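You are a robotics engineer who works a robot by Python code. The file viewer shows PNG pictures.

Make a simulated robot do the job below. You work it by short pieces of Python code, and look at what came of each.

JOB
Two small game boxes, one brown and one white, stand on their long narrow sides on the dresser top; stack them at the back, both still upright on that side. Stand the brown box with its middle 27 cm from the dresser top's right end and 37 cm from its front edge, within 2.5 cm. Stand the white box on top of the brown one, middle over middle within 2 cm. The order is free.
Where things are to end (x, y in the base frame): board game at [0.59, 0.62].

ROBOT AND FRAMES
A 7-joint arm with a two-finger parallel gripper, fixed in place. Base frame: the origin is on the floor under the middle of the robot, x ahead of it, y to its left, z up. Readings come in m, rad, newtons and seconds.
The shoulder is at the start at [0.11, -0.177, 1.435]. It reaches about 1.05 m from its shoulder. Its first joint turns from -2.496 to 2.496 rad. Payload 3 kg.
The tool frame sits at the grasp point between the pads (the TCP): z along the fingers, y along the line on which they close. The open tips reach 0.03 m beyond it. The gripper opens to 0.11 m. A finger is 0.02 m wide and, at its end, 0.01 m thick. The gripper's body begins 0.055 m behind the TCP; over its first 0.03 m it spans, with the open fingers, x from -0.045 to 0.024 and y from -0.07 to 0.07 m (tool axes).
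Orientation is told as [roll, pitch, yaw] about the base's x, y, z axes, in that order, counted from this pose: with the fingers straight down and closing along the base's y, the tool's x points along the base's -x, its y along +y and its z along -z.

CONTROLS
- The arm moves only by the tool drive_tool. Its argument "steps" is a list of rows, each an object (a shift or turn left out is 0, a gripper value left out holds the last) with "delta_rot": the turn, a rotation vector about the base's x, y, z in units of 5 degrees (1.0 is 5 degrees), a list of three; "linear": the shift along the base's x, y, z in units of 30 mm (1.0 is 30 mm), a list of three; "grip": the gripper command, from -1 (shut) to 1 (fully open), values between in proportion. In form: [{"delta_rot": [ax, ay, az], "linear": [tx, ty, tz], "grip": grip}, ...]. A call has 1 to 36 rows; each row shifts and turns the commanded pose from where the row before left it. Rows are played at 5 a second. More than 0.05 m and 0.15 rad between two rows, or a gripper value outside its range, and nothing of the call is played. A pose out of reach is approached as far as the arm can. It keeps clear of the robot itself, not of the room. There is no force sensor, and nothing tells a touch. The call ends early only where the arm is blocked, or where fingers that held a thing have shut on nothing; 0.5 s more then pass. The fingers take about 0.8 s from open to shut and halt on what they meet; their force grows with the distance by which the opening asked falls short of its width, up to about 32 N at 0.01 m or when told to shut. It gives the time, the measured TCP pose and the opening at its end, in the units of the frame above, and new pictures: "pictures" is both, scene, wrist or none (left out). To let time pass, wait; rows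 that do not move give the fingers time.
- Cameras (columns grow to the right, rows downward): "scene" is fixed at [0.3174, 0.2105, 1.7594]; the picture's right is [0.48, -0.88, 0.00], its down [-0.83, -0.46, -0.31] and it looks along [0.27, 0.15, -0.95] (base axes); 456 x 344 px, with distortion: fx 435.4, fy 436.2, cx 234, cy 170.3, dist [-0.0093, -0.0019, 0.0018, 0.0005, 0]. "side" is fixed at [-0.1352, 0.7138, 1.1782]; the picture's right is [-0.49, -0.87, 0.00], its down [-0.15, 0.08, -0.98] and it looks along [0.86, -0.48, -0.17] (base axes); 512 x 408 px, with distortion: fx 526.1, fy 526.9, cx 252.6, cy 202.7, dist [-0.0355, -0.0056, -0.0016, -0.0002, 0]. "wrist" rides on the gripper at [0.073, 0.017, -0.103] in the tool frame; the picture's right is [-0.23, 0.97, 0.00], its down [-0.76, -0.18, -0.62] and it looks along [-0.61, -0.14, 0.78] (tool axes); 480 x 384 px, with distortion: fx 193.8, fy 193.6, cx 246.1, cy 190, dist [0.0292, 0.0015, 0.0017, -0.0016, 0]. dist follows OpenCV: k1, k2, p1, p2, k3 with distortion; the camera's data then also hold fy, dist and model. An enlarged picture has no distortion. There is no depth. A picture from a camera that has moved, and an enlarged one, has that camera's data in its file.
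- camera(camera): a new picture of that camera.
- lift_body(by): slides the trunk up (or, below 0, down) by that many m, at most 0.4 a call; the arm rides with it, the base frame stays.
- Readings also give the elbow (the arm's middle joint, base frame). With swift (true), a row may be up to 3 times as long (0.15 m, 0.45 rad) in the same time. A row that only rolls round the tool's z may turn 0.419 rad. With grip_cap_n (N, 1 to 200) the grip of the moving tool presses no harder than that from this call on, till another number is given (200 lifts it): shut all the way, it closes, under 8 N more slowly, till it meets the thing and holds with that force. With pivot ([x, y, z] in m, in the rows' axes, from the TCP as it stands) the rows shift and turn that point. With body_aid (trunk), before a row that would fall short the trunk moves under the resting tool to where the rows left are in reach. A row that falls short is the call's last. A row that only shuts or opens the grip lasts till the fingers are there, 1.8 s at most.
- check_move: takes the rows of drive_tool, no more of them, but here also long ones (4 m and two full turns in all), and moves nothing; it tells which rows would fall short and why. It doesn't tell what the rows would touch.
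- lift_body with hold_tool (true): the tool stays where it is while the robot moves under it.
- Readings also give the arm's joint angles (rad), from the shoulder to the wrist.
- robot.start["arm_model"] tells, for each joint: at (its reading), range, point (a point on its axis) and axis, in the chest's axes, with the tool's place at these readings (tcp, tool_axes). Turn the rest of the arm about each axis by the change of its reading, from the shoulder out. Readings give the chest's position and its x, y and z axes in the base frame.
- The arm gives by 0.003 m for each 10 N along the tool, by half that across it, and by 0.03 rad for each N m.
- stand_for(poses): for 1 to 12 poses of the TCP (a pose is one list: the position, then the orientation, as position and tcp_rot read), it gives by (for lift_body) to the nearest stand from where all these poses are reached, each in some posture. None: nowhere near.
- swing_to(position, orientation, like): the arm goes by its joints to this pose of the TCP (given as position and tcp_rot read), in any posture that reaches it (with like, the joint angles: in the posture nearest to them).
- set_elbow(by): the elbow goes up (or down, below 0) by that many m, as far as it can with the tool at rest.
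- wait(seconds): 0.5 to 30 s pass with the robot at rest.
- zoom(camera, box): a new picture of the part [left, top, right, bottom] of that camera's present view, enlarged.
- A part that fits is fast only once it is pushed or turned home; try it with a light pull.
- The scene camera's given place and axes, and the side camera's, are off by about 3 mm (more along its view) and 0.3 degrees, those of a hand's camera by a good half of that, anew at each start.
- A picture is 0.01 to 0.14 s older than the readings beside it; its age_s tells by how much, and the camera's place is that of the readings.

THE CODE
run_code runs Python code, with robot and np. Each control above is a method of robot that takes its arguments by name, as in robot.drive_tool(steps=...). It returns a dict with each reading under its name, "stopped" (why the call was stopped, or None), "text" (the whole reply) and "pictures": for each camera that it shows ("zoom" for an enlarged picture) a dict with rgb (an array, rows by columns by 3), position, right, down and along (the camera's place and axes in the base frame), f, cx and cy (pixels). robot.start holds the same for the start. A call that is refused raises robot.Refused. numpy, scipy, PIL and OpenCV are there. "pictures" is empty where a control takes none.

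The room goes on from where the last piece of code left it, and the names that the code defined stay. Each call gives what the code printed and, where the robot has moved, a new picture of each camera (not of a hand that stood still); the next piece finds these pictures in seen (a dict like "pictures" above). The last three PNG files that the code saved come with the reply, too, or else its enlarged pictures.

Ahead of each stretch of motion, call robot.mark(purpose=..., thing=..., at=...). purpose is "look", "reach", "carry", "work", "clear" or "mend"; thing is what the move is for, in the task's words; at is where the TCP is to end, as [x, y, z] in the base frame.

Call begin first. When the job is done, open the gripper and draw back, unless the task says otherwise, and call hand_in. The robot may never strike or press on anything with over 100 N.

Request:
begin()

```text
The code runs in /workdir/runs/start0.
t: 0.0
position: [0.6121, 0.1687, 1.199]
tcp_rot: [0.002, 0.002, 0.0]
gripper_width: 0.1102
joint angles: [0.244, 0.649, -0.525, 0.08, 0.368, -0.686, 0.955]
elbow: [0.4835, -0.0045, 1.3993]
trunk travel left (down, up): [-0.741, 0.149]
chest position: [0.003, -0.0005, 1.349]
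chest axes: [[1.0, 0.0004, -0.0021], [-0.0004, 1.0, 0.0005], [0.0021, -0.0005, 1.0]]
at 0 s; pictures: scene, wrist, side
```

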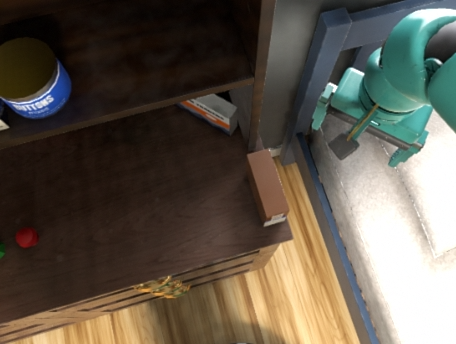

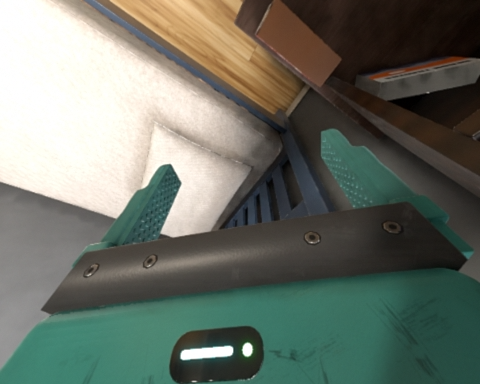

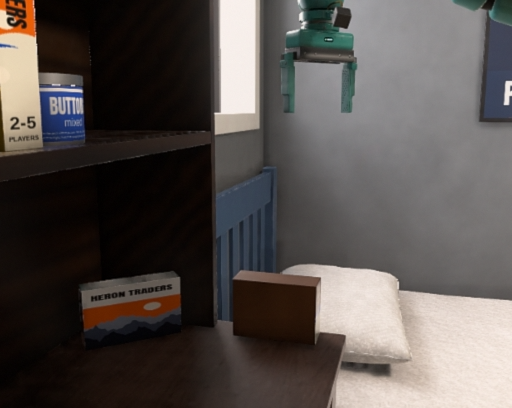

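```python
import numpy as np, cv2, json
from PIL import Image
S=robot.start
print({k:v for k,v in S.items() if k not in('pictures',)})
for k,p in S['pictures'].items():
    print(k,{a:b for a,b in p.items() if a!='rgb'})
for k in ['scene','side','wrist']:
    p=S['pictures'][k]
    Image.fromarray(p['rgb']).resize((p['rgb'].shape[1]*3,p['rgb'].shape[0]*3),Image.LANCZOS).save(k+'0.png')
```

```text
{'stopped': None, 'text': 't: 0.0\nposition: [0.6121, 0.1687, 1.199]\ntcp_rot: [0.002, 0.002, 0.0]\ngripper_width: 0.1102\njoint angles: [0.244, 0.649, -0.525, 0.08, 0.368, -0.686, 0.955]\nelbow: [0.4835, -0.0045, 1.3993]\ntrunk travel left (down, up): [-0.741, 0.149]\nchest position: [0.003, -0.0005, 1.349]\nchest axes: [[1.0, 0.0004, -0.0021], [-0.0004, 1.0, 0.0005], [0.0021, -0.0005, 1.0]]', 't': 0.0, 'position': [0.6121, 0.1687, 1.199], 'tcp_rot': [0.002, 0.002, 0.0], 'gripper_width': 0.1102, 'joint angles': [0.244, 0.649, -0.525, 0.08, 0.368, -0.686, 0.955], 'elbow': [0.4835, -0.0045, 1.3993], 'trunk travel left (down, up)': [-0.741, 0.149], 'chest position': [0.003, -0.0005, 1.349], 'chest axes': [[1.0, 0.0004, -0.0021], [-0.0004, 1.0, 0.0005], [0.0021, -0.0005, 1.0]], 'arm_model': {'at': [0.24382, 0.64874, -0.52622, 0.08046, 0.36739, -0.68522, 0.95417], 'range': [[-2.46091, 2.46091], [-0.41888, 0.64577], [-0.62832, 0.62832], [-0.29671, 0.64577], [-2.86234, 2.86234], [-0.68068, 0.68068], [-3.00197, 3.00197]], 'point': [[0.107, -0.1764, 0.0854], [0.2064, -0.2012, -0.0689], [0.3239, -0.1967, -0.0241], [0.482, -0.0054, 0.052], [0.5152, 0.0417, 0.0824], [0.6063, 0.1701, 0.0467], [0.6064, 0.17, -0.0133]], 'axis': [[0.0021, -0.0005, -1.0], [-0.7245, -2.9112, 0.0], [0.7152, -0.178, -1.8592], [2.6557, -2.7033, 1.2804], [0.51, 0.7223, 0.4671], [2.4481, -1.734, 0.008], [0.0029, -0.0005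, -1.0]], 'slides': [False, False, False, False, False, False, False], 'tcp': [0.6068, 0.17, -0.1483], 'tool_axes': [[-1.0, -0.0004, -0.0029], [-0.0004, 1.0, -0.0005], [0.0029, -0.0005, -1.0]]}}
scene {'position': array([0.3174, 0.2105, 1.7594]), 'right': array([ 0.4801, -0.8772,  0.    ]), 'down': array([-0.8339, -0.4564, -0.3103]), 'along': array([ 0.2722,  0.149 , -0.9506]), 'f': 435.4, 'cx': 234.0, 'cy': 170.3, 'fy': 436.2, 'dist': array([-0.0093, -0.0019,  0.0018,  0.0005,  0.    ]), 'model': 'radial', 'age_s': 0.069}
wrist {'position': array([0.5396, 0.1874, 1.3026]), 'right': array([ 0.226 ,  0.9741, -0.0013]), 'down': array([ 0.7639, -0.1764,  0.6208]), 'along': array([ 0.6045, -0.1414, -0.784 ]), 'f': 193.8, 'cx': 246.1, 'cy': 190.0, 'fy': 193.6, 'dist': array([ 0.0292,  0.0015,  0.0017, -0.0016,  0.    ]), 'model': 'radial', 'age_s': 0.047}
side {'position': array([-0.1352,  0.7138,  1.1782]), 'right': array([-0.4857, -0.8741,  0.    ]), 'down': array([-0.1525,  0.0847, -0.9847]), 'along': array([ 0.8607, -0.4782, -0.1745]), 'f': 526.1, 'cx': 252.6, 'cy': 202.7, 'fy': 526.9, 'dist': array([-0.0355, -0.0056, -0.0016, -0.0002,  0.    ]), 'model': 'radial', 'age_s': 0.082}
at 0 s; pictures: scene0.png, side0.png, wrist0.png
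```

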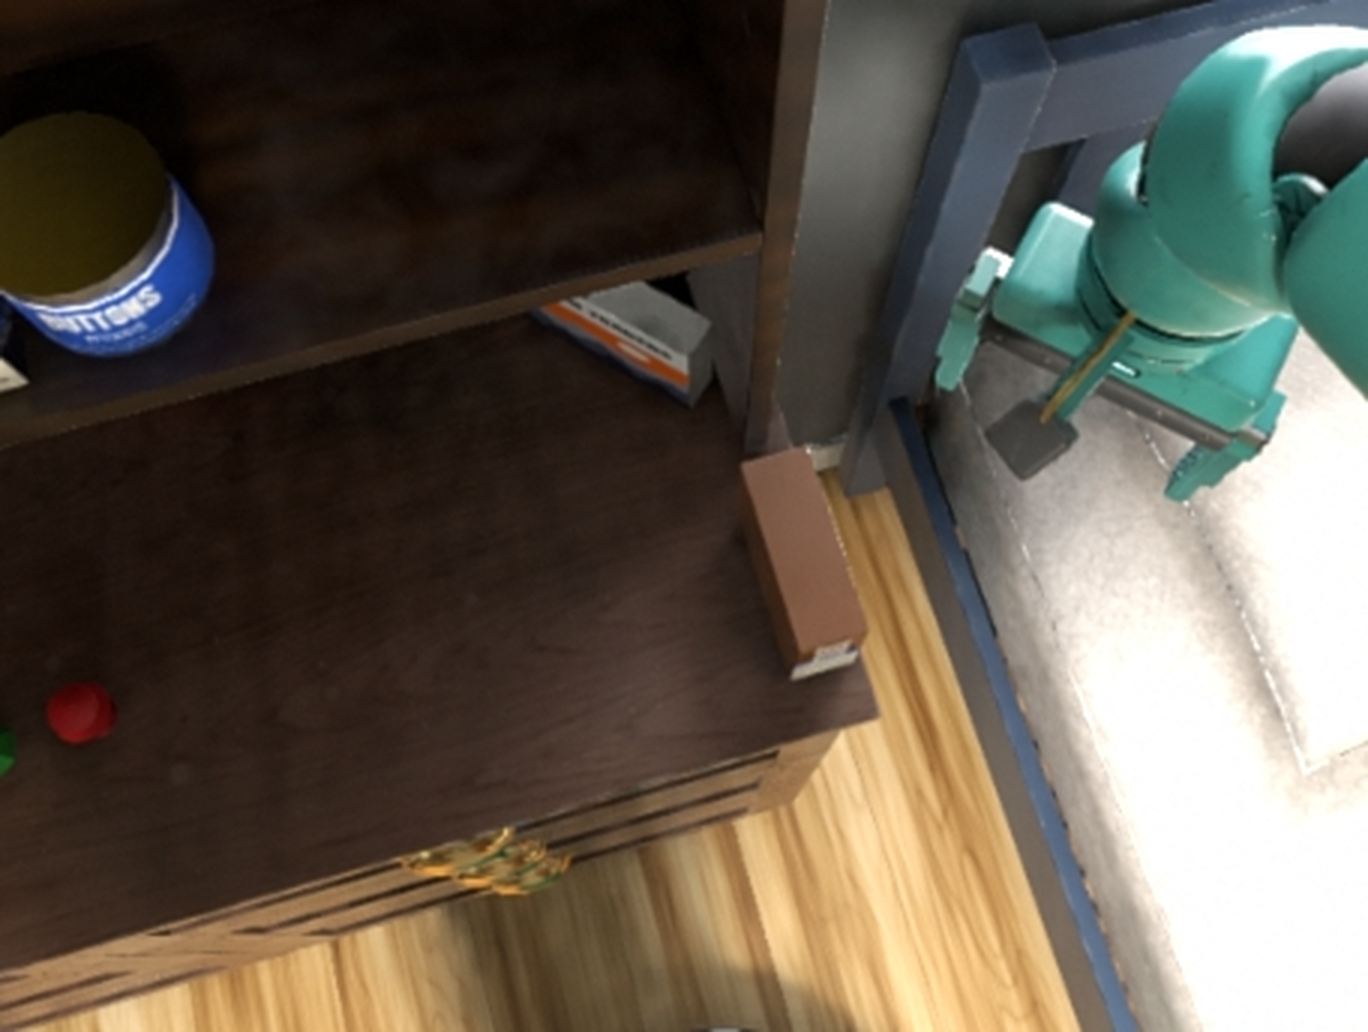

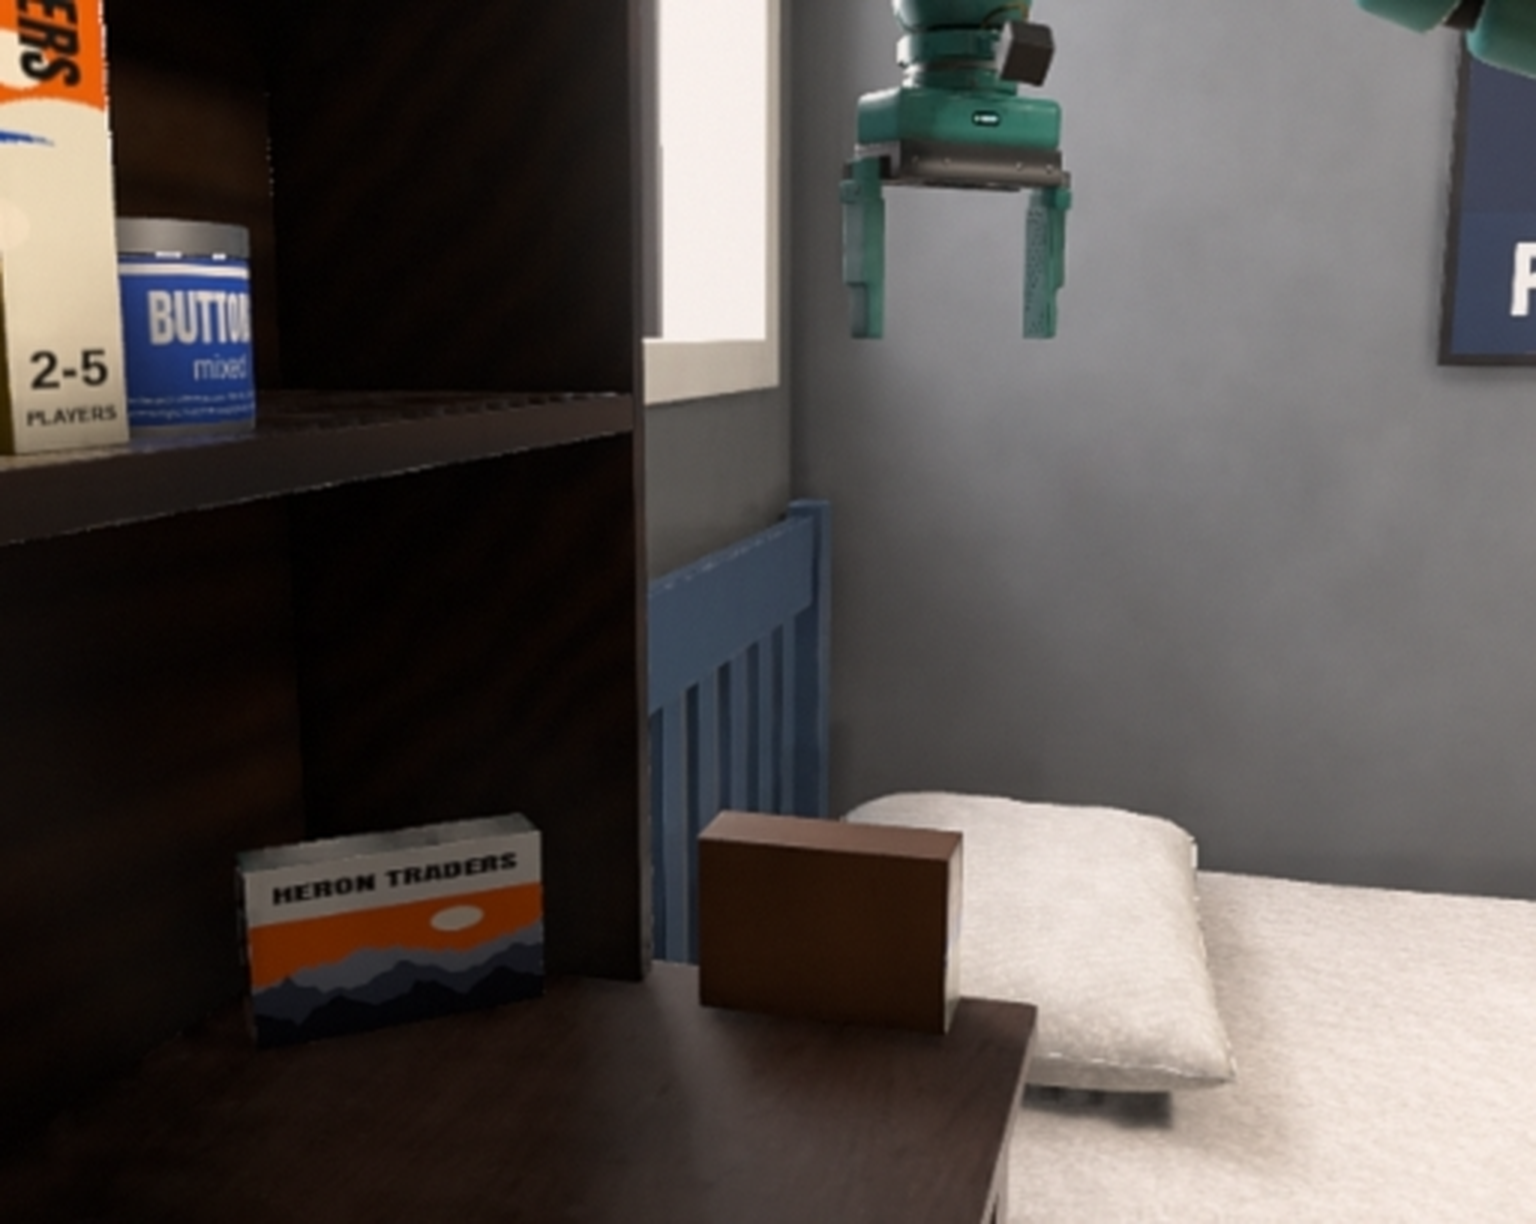

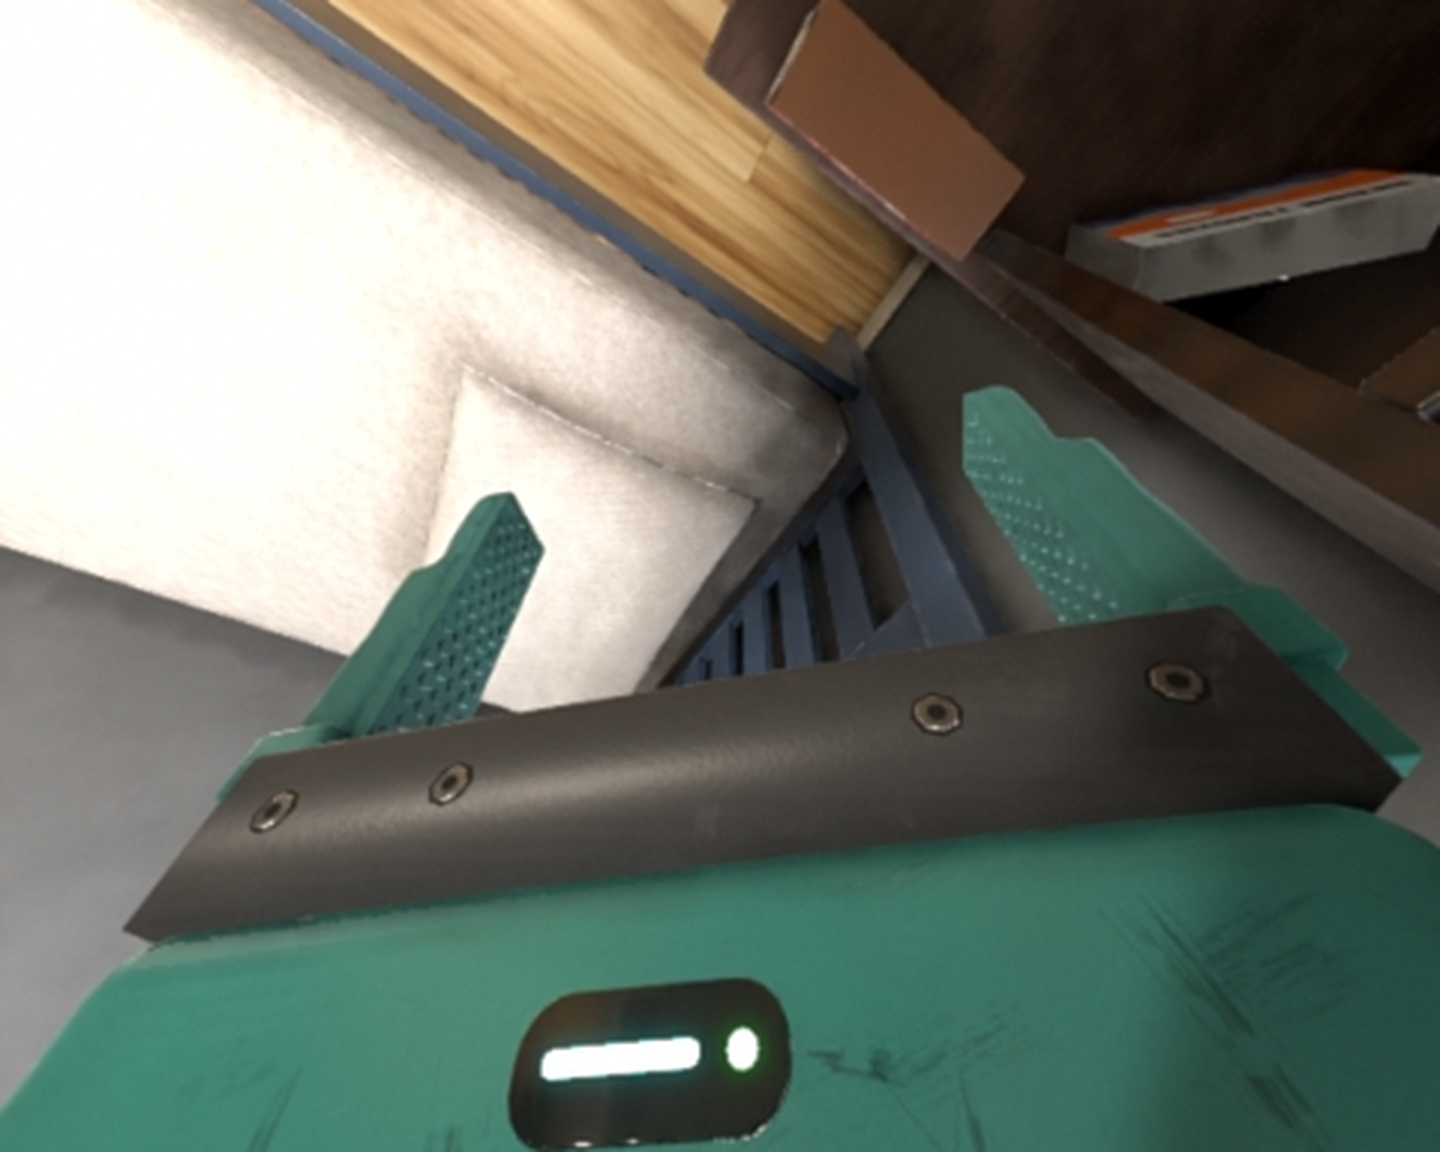

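```python
Z={}
def zm(name,cam,box,gamma=0.6,save=True):
    r=robot.zoom(camera=cam,box=box)
    p=r['pictures']['zoom']
    Z[name]=p
    im=(255*(p['rgb']/255.)**gamma).astype(np.uint8)
    print(name,im.shape,{a:b for a,b in p.items() if a!='rgb'})
    if save:
        Image.fromarray(im).resize((im.shape[1]*2,im.shape[0]*2),Image.LANCZOS).save(name+'.png')
    return p
zm('sb','side',[215,250,365,370])
zm('sw','side',[65,250,215,370])
zm('cb','scene',[200,140,340,246])
```

```text
sb (410, 512, 3) {'position': array([-0.1352,  0.7138,  1.1782]), 'right': array([-0.4857, -0.8741,  0.    ]), 'down': array([-0.1525,  0.0847, -0.9847]), 'along': array([ 0.8607, -0.4782, -0.1745]), 'f': 1781.1, 'cx': 128.3, 'cy': -160.2, 'age_s': 0.082}
sw (410, 512, 3) {'position': array([-0.1352,  0.7138,  1.1782]), 'right': array([-0.4857, -0.8741,  0.    ]), 'down': array([-0.1525,  0.0847, -0.9847]), 'along': array([ 0.8607, -0.4782, -0.1745]), 'f': 1772.6, 'cx': 638.2, 'cy': -159.4, 'age_s': 0.082}
cb (347, 456, 3) {'position': array([0.3174, 0.2105, 1.7594]), 'right': array([ 0.4801, -0.8772,  0.    ]), 'down': array([-0.8339, -0.4564, -0.3103]), 'along': array([ 0.2722,  0.149 , -0.9506]), 'f': 1416.8, 'cx': 110.7, 'cy': 99.7, 'age_s': 0.069}
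at 0 s; pictures: sb.png, sw.png, cb.png
```

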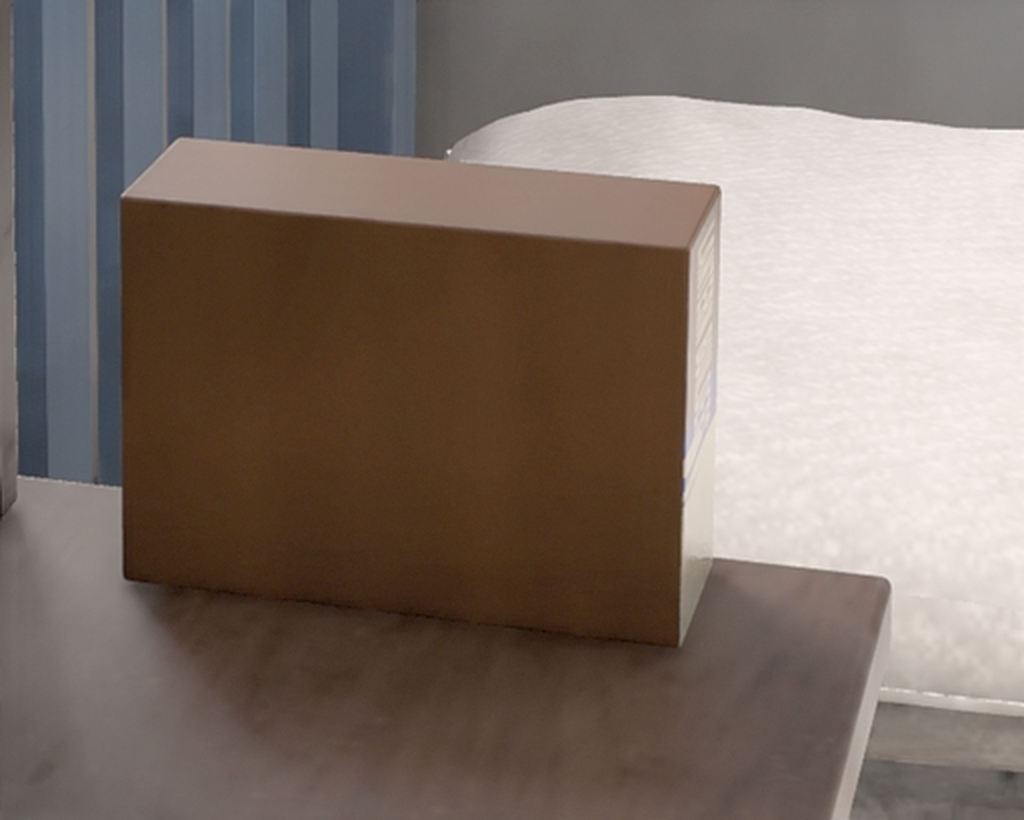

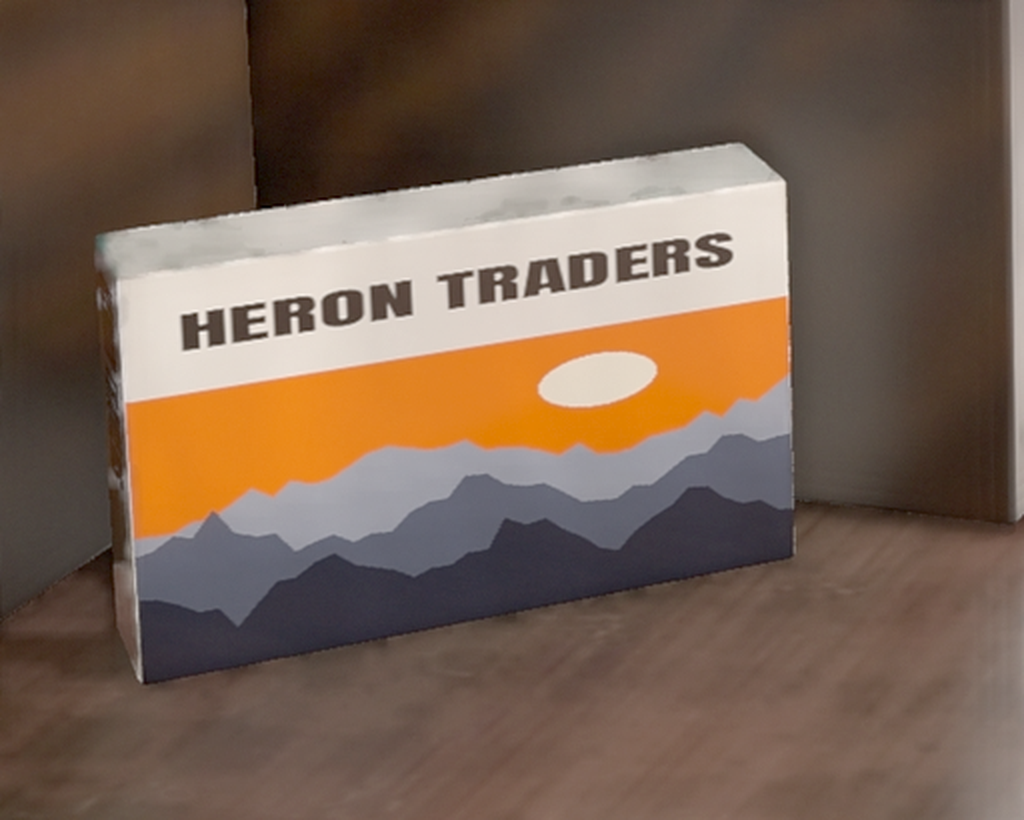

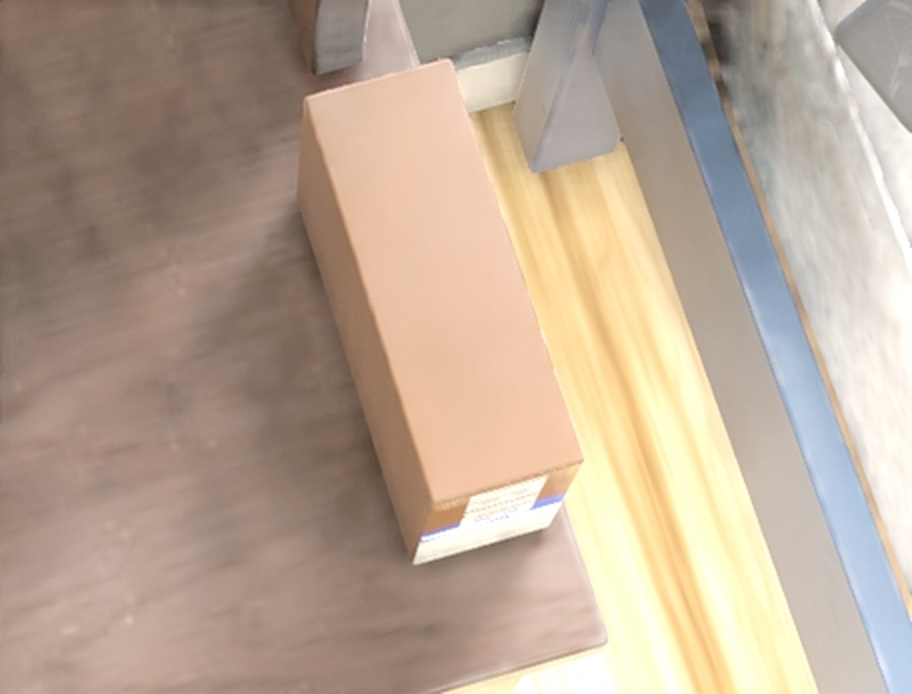

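```python
zm('cw','scene',[160,65,280,156])
zm('ss','side',[0,90,240,280],gamma=0.5)
zm('ww','wrist',[320,0,480,128],gamma=0.6)
```

```text
cw (347, 456, 3) {'position': array([0.3174, 0.2105, 1.7594]), 'right': array([ 0.4801, -0.8772,  0.    ]), 'down': array([-0.8339, -0.4564, -0.3103]), 'along': array([ 0.2722,  0.149 , -0.9506]), 'f': 1652.7, 'cx': 281.3, 'cy': 400.3, 'age_s': 0.069}
ss (410, 512, 3) {'position': array([-0.1352,  0.7138,  1.1782]), 'right': array([-0.4857, -0.8741,  0.    ]), 'down': array([-0.1525,  0.0847, -0.9847]), 'along': array([ 0.8607, -0.4782, -0.1745]), 'f': 1110.9, 'cx': 538.5, 'cy': 241.9, 'age_s': 0.082}
ww (384, 480, 3) {'position': array([0.5396, 0.1874, 1.3026]), 'right': array([ 0.226 ,  0.9741, -0.0013]), 'down': array([ 0.7639, -0.1764,  0.6208]), 'along': array([ 0.6045, -0.1414, -0.784 ]), 'f': 594.1, 'cx': -216.1, 'cy': 568.1, 'age_s': 0.047}
at 0 s; pictures: cw.png, ss.png, ww.png
```

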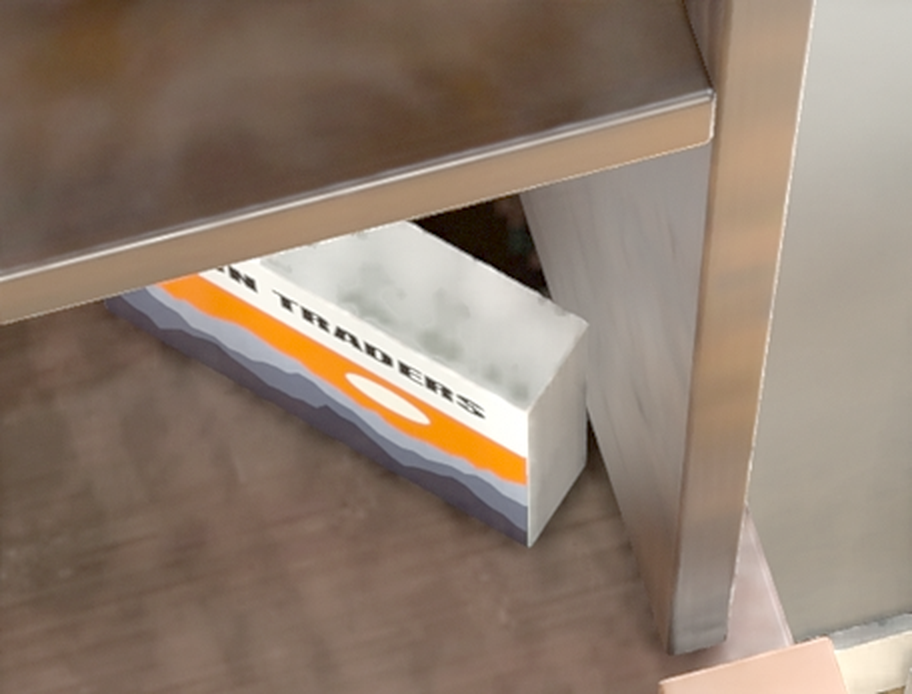

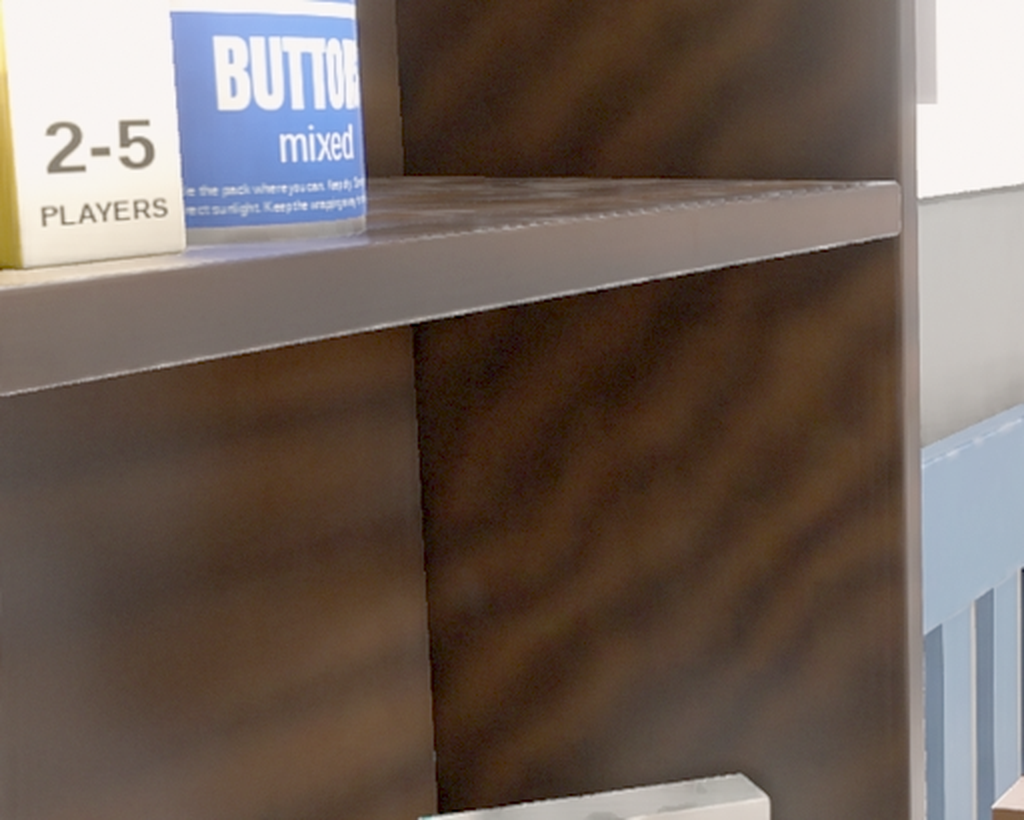

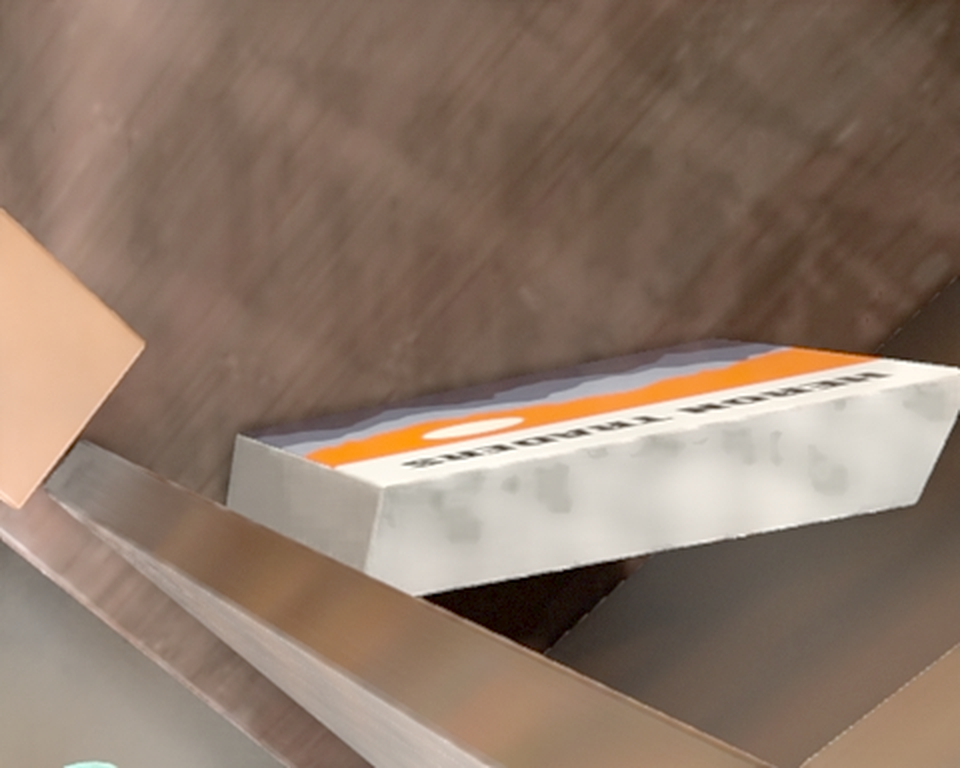

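```python
def ray(p,u,v,s=1):
    # u,v in an s-times enlarged picture
    u=(u+0.5)/s-0.5; v=(v+0.5)/s-0.5
    fy=p.get('fy',p['f'])
    if 'dist' in p:
        K=np.array([[p['f'],0,p['cx']],[0,fy,p['cy']],[0,0,1]])
        x,y=cv2.undistortPoints(np.array([[[u,v]]],float),K,np.array(p['dist'],float))[0,0]
    else:
        x=(u-p['cx'])/p['f']; y=(v-p['cy'])/fy
    d=x*np.array(p['right'])+y*np.array(p['down'])+np.array(p['along'])
    return np.array(p['position'],float),d/np.linalg.norm(d)
def proj(p,X,s=1):
    X=np.atleast_2d(X)-np.array(p['position'])
    c=np.stack([X@np.array(p['right']),X@np.array(p['down']),X@np.array(p['along'])],1)
    fy=p.get('fy',p['f'])
    K=np.array([[p['f'],0,p['cx']],[0,fy,p['cy']],[0,0,1]])
    uv=cv2.projectPoints(c,np.zeros(3),np.zeros(3),K,np.array(p.get('dist',np.zeros(5)),float))[0][:,0]
    return (uv+0.5)*s-0.5
def tri(*rs):
    A=np.zeros((3,3));b=np.zeros(3)
    for o,d in rs:
        M=np.eye(3)-np.outer(d,d);A+=M;b+=M@o
    X=np.linalg.solve(A,b)
    return X,[round(float(np.linalg.norm(np.cross(X-o,d)))*1000,1) for o,d in rs]
def onz(r,z):
    o,d=r; return o+d*(z-o[2])/d[2]
np.set_printoptions(precision=4,suppress=True)
R=lambda n,u,v: ray(Z[n],u,v,2)
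W0=S['pictures']['wrist'];C0=S['pictures']['scene'];D0=S['pictures']['side']
pts={
'b_top_back_left':[R('sb',122,196),R('cb',305,98),R('ww',146,345)],
'b_top_back_right':[R('sb',180,138),R('cb',451,58),R('ww',18,508)],
'b_top_front_right':[R('sb',721,185),R('cb',584,461),ray(W0,768,103,3)],
'b_top_front_left':[R('sb',689,249),R('cb',433,503)],
'b_bot_front_left':[R('sb',679,647),R('cb',413,564)],
'b_bot_front_right':[R('sb',712,565),R('cb',548,528)],
'b_bot_back_left':[R('sb',124,579),R('cb',297,203)],
'corner':[R('sb',890,579),R('cb',607,643),ray(W0,704,69,3)],
'w_top_front_left':[R('sw',786,181),R('cw',528,411),R('ww',384,487)],
'w_top_front_right':[R('sw',741,142),R('cw',588,322)],
'w_bot_front_left':[R('sw',794,556),R('cw',529,547),R('ww',238,433)],
'w_top_back_left':[R('sw',117,279),R('ww',968,369)],
'w_top_back_right':[R('sw',96,235),R('ww',916,504)],
'w_bot_back_left':[R('sw',143,684),R('ww',708,339)],
'shelf_top':[R('ss',900,183),R('cw',713,92)],
'shelf_bot':[R('ss',900,234),R('cw',712,141)],
'panel_bot_in':[R('sw',1014,522),R('cw',671,655),R('ww',84,440)],
'panel_bot_out':[R('sb',17,502),R('cw',727,640),R('ww',46,488)],
}
P={}
for k,v in pts.items():
    X,e=tri(*v);P[k]=X;print(k,X,e)
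```

```text
b_top_back_left [0.6073 0.338  0.9028] [0.9, 1.4, 1.0]
b_top_back_right [0.6419 0.3033 0.9027] [1.3, 1.2, 0.8]
b_top_front_right [0.5428 0.2047 0.903 ] [1.8, 1.5, 2.6]
b_top_front_left [0.508  0.2411 0.9035] [0.4, 0.4]
b_bot_front_left [0.5081 0.2411 0.8047] [0.7, 0.7]
b_bot_front_right [0.5415 0.2066 0.8049] [1.0, 1.0]
b_bot_back_left [0.6039 0.3382 0.8049] [2.4, 2.4]
corner [0.5171 0.1701 0.8026] [1.0, 1.5, 1.4]
w_top_front_left [0.661  0.4098 0.9025] [0.9, 0.9, 0.5]
w_top_front_right [0.6931 0.4089 0.9036] [1.4, 1.4]
w_bot_front_left [0.6603 0.4099 0.8038] [1.4, 1.2, 0.9]
w_top_back_left [0.6682 0.5686 0.9014] [2.0, 2.0]
w_top_back_right [0.7029 0.5675 0.9023] [0.6, 0.6]
w_bot_back_left [0.6688 0.5683 0.8027] [1.6, 1.6]
shelf_top [0.6477 0.3557 1.143 ] [0.9, 0.9]
shelf_bot [0.6478 0.3554 1.1233] [1.4, 1.4]
panel_bot_in [0.6493 0.3542 0.8056] [1.1, 1.3, 0.6]
panel_bot_out [0.6624 0.3414 0.8043] [0.9, 1.3, 0.7]
at 0 s; pictures: none, as the robot has not moved
```

```python
zt=0.804
fe=[onz(ray(C0,u,v,3),zt) for u,v in [(877,717),(600,797),(300,882),(0,967)]]
print(np.array(fe))
fe2=[onz(ray(D0,u,v,3),zt) for u,v in [(1036,1007),(977,1223)]]
print(np.array(fe2))
re=[onz(R('cb',607,643),zt),onz(R('cb',563,503),zt),onz(R('cb',417,60),zt),onz(R('cw',749,507),zt),onz(R('ww',288,767),zt),onz(ray(W0,1135,415,3),zt)]
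print(np.array(re))
bp=[onz(R('ww',548,652),zt),onz(R('ww',628,573),zt),onz(R('ww',880,348),zt),onz(R('ww',958,276),zt),onz(R('sw',110,549),zt),onz(R('sw',0,622),zt)]
print(np.array(bp))
print('side panel', onz(R('sw',800,501),zt), onz(R('cw',590,420),zt), onz(R('cw',522,200),zt))
print('shelf', onz(R('cw',0,278),1.143), onz(R('cw',0,324),1.123), onz(ray(C0,0,447,3),1.123), onz(R('ss',0,396),1.123))
print('red',onz(ray(C0,82,712,3),0.82),'green',onz(ray(C0,0,752,3),0.82))
d=fe[-1]-fe[0]; print(np.degrees(np.arctan2(d[1],d[0])))
d=re[-1]-re[0]; print(np.degrees(np.arctan2(d[1],d[0])))
zm('cl','scene',[0,140,270,344])
zm('sl','side',[0,200,260,408],gamma=0.5)
```

```text
[[0.5139 0.1729 0.804 ]
 [0.3669 0.322  0.804 ]
 [0.2144 0.4782 0.804 ]
 [0.0669 0.6292 0.804 ]]
[[0.5154 0.1741 0.804 ]
 [0.3547 0.3351 0.804 ]]
[[0.5154 0.1707 0.804 ]
 [0.5512 0.2052 0.804 ]
 [0.6713 0.324  0.804 ]
 [0.7039 0.3557 0.804 ]
 [0.7964 0.4441 0.804 ]
 [0.83   0.4818 0.804 ]]
[[0.7697 0.5397 0.804 ]
 [0.7445 0.5619 0.804 ]
 [0.684  0.625  0.804 ]
 [0.6669 0.6418 0.804 ]
 [0.7505 0.5609 0.804 ]
 [0.7196 0.5928 0.804 ]]
side panel [0.6939 0.3964 0.804 ] [0.7062 0.4136 0.804 ] [0.7639 0.47   0.804 ]
shelf [0.5378 0.4639 1.143 ] [0.5357 0.4665 1.123 ] [0.3547 0.6501 1.123 ] [0.3143 0.6903 1.123 ]
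red [0.2382 0.6787 0.82  ] green [0.1868 0.713  0.82  ]
134.41224427950922
44.6812966917152
cl (347, 456, 3) {'position': array([0.3174, 0.2105, 1.7594]), 'right': array([ 0.4801, -0.8772,  0.    ]), 'down': array([-0.8339, -0.4564, -0.3103]), 'along': array([ 0.2722,  0.149 , -0.9506]), 'f': 732.9, 'cx': 395.4, 'cy': 52.9, 'age_s': 0.069}
sl (410, 512, 3) {'position': array([-0.1352,  0.7138,  1.1782]), 'right': array([-0.4857, -0.8741,  0.    ]), 'down': array([-0.1525,  0.0847, -0.9847]), 'along': array([ 0.8607, -0.4782, -0.1745]), 'f': 1019.5, 'cx': 497.3, 'cy': 5.1, 'age_s': 0.082}
at 0 s; pictures: cl.png, sl.png
```

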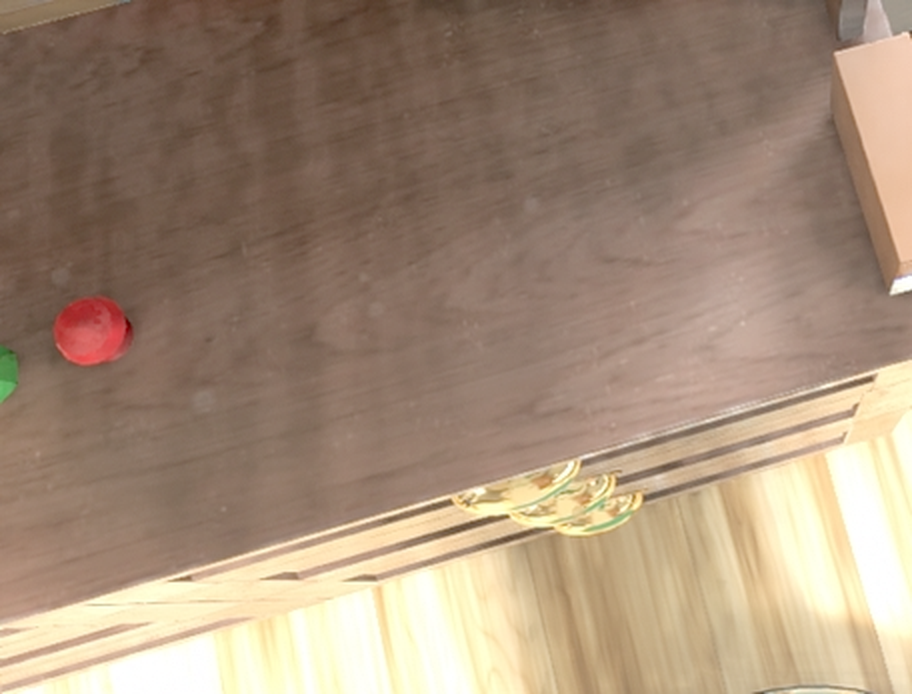

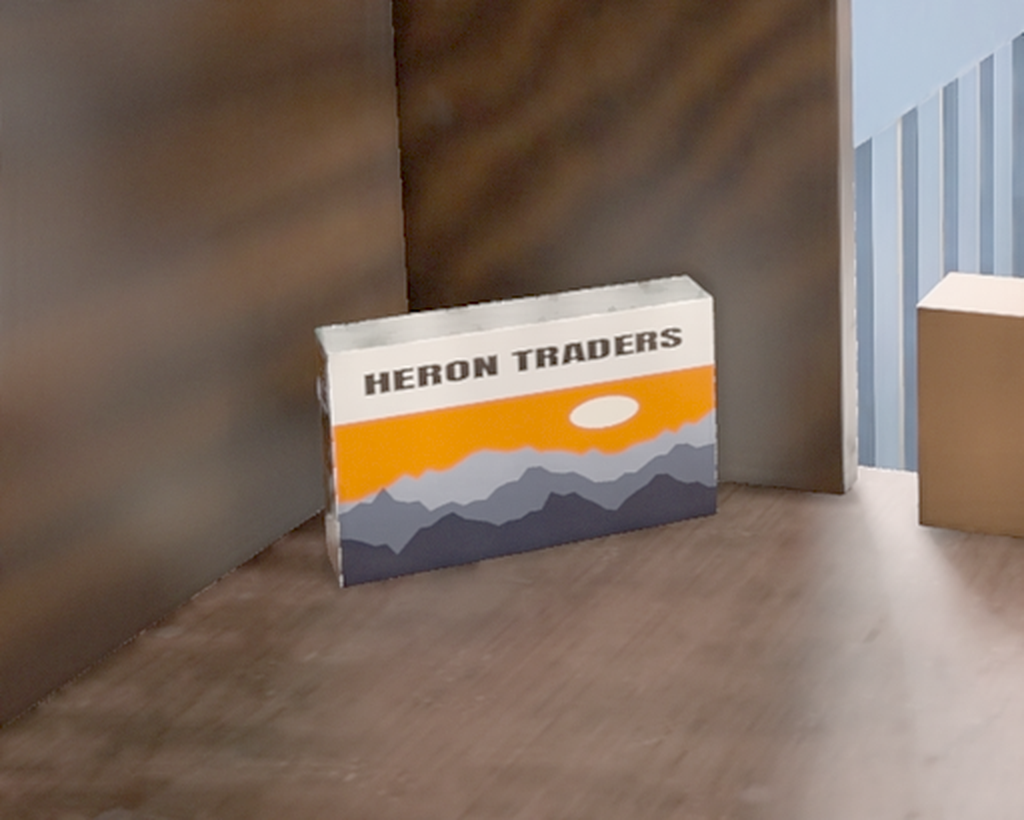

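```python
zm('sg','side',[255,0,405,120],gamma=0.8)
zm('cg','scene',[290,0,456,190],gamma=0.8)
zm('sa','side',[260,0,512,200],gamma=0.8)
O=np.array([0.516,0.171,0]);th=np.radians(44.5)
A=np.array([np.cos(th),np.sin(th),0]);B=np.array([-np.sin(th),np.cos(th),0]);U=np.array([0,0,1.])
def toD(X): X=np.asarray(X)-O; return np.stack([X@A,X@B,X@U],-1)
def frD(a,b,z): return O+a*A+b*B+z*U
for k,v in P.items(): print(k,toD(v))
print(toD(np.array(bp)));print(toD(onz(R('sl',0,727),zt)),toD(onz(R('sl',322,514),zt)))
print(toD(np.array(fe)),toD(np.array(re)),toD([0.59,0.62,0]))
from scipy.spatial.transform import Rotation as Rot
R0=np.diag([-1.,1,-1])
def ori(head,alpha): # heading deg, alpha deg below horizontal, camera up
    return None
r=robot.check_move(steps=[{'linear':[-3,0,-3],'delta_rot':[0,0,0]}]);print(r)
```

```text
sg (410, 512, 3) {'position': array([-0.1352,  0.7138,  1.1782]), 'right': array([-0.4857, -0.8741,  0.    ]), 'down': array([-0.1525,  0.0847, -0.9847]), 'along': array([ 0.8607, -0.4782, -0.1745]), 'f': 1778.6, 'cx': -7.8, 'cy': 688.9, 'age_s': 0.082}
cg (347, 456, 3) {'position': array([0.3174, 0.2105, 1.7594]), 'right': array([ 0.4801, -0.8772,  0.    ]), 'down': array([-0.8339, -0.4564, -0.3103]), 'along': array([ 0.2722,  0.149 , -0.9506]), 'f': 791.3, 'cx': 24.1, 'cy': 311.0, 'age_s': 0.069}
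sa (410, 512, 3) {'position': array([-0.1352,  0.7138,  1.1782]), 'right': array([-0.4857, -0.8741,  0.    ]), 'down': array([-0.1525,  0.0847, -0.9847]), 'along': array([ 0.8607, -0.4782, -0.1745]), 'f': 1053.3, 'cx': -15.0, 'cy': 412.4, 'age_s': 0.082}
b_top_back_left [0.1822 0.0551 0.9028]
b_top_back_right [0.1825 0.0061 0.9027]
b_top_front_right [0.0427 0.0053 0.903 ]
b_top_front_left [0.0435 0.0556 0.9035]
b_bot_front_left [0.0435 0.0555 0.8047]
b_bot_front_right [0.0432 0.0075 0.8049]
b_bot_back_left [0.1799 0.0576 0.8049]
corner [ 0.0001 -0.0014  0.8026]
w_top_front_left [0.2708 0.0687 0.9025]
w_top_front_right [0.293  0.0455 0.9036]
w_bot_front_left [0.2704 0.0693 0.8038]
w_top_back_left [0.3873 0.1769 0.9014]
w_top_back_right [0.4112 0.1518 0.9023]
w_bot_back_left [0.3874 0.1763 0.8027]
shelf_top [0.2234 0.0395 1.143 ]
shelf_bot [0.2233 0.0392 1.1233]
panel_bot_in [0.2234 0.0372 0.8056]
panel_bot_out [0.2239 0.0189 0.8043]
[[0.4394 0.0852 0.804 ]
 [0.437  0.1187 0.804 ]
 [0.4381 0.206  0.804 ]
 [0.4376 0.23   0.804 ]
 [0.4406 0.1137 0.804 ]
 [0.4408 0.1582 0.804 ]]
[0.4405 0.3061 0.804 ] [0.4386 0.118  0.804 ]
[[-0.0001  0.0028  0.804 ]
 [-0.0005  0.2122  0.804 ]
 [ 0.0002  0.4305  0.804 ]
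 [ 0.0009  0.6416  0.804 ]] [[-0.0006  0.0002  0.804 ]
 [ 0.0491 -0.0003  0.804 ]
 [ 0.218   0.0003  0.804 ]
 [ 0.2635  0.      0.804 ]
 [ 0.3914 -0.0017  0.804 ]
 [ 0.4418  0.0016  0.804 ]] [0.3675 0.2684 0.    ]
{'stopped': None, 'text': 'would fall short: row 1 (row 1: joint 3, 6 at its end (1 is at the shoulder); short by 0.084 m and 0.0 rad; no clear posture reaches the last pose from here; it does with the tool turned by [-0.192, 0.192, 0.0] rad about the base axes; with body_aid the robot looks for a place from which the rows are in reach)', 'would fall short': 'row 1 (row 1: joint 3, 6 at its end (1 is at the shoulder); short by 0.084 m and 0.0 rad; no clear posture reaches the last pose from here; it does with the tool turned by [-0.192, 0.192, 0.0] rad about the base axes; with body_aid the robot looks for a place from which the rows are in reach)', 'pictures': {}}
at 0 s; pictures: scene, wrist, side, sg.png, cg.png, sa.png
```

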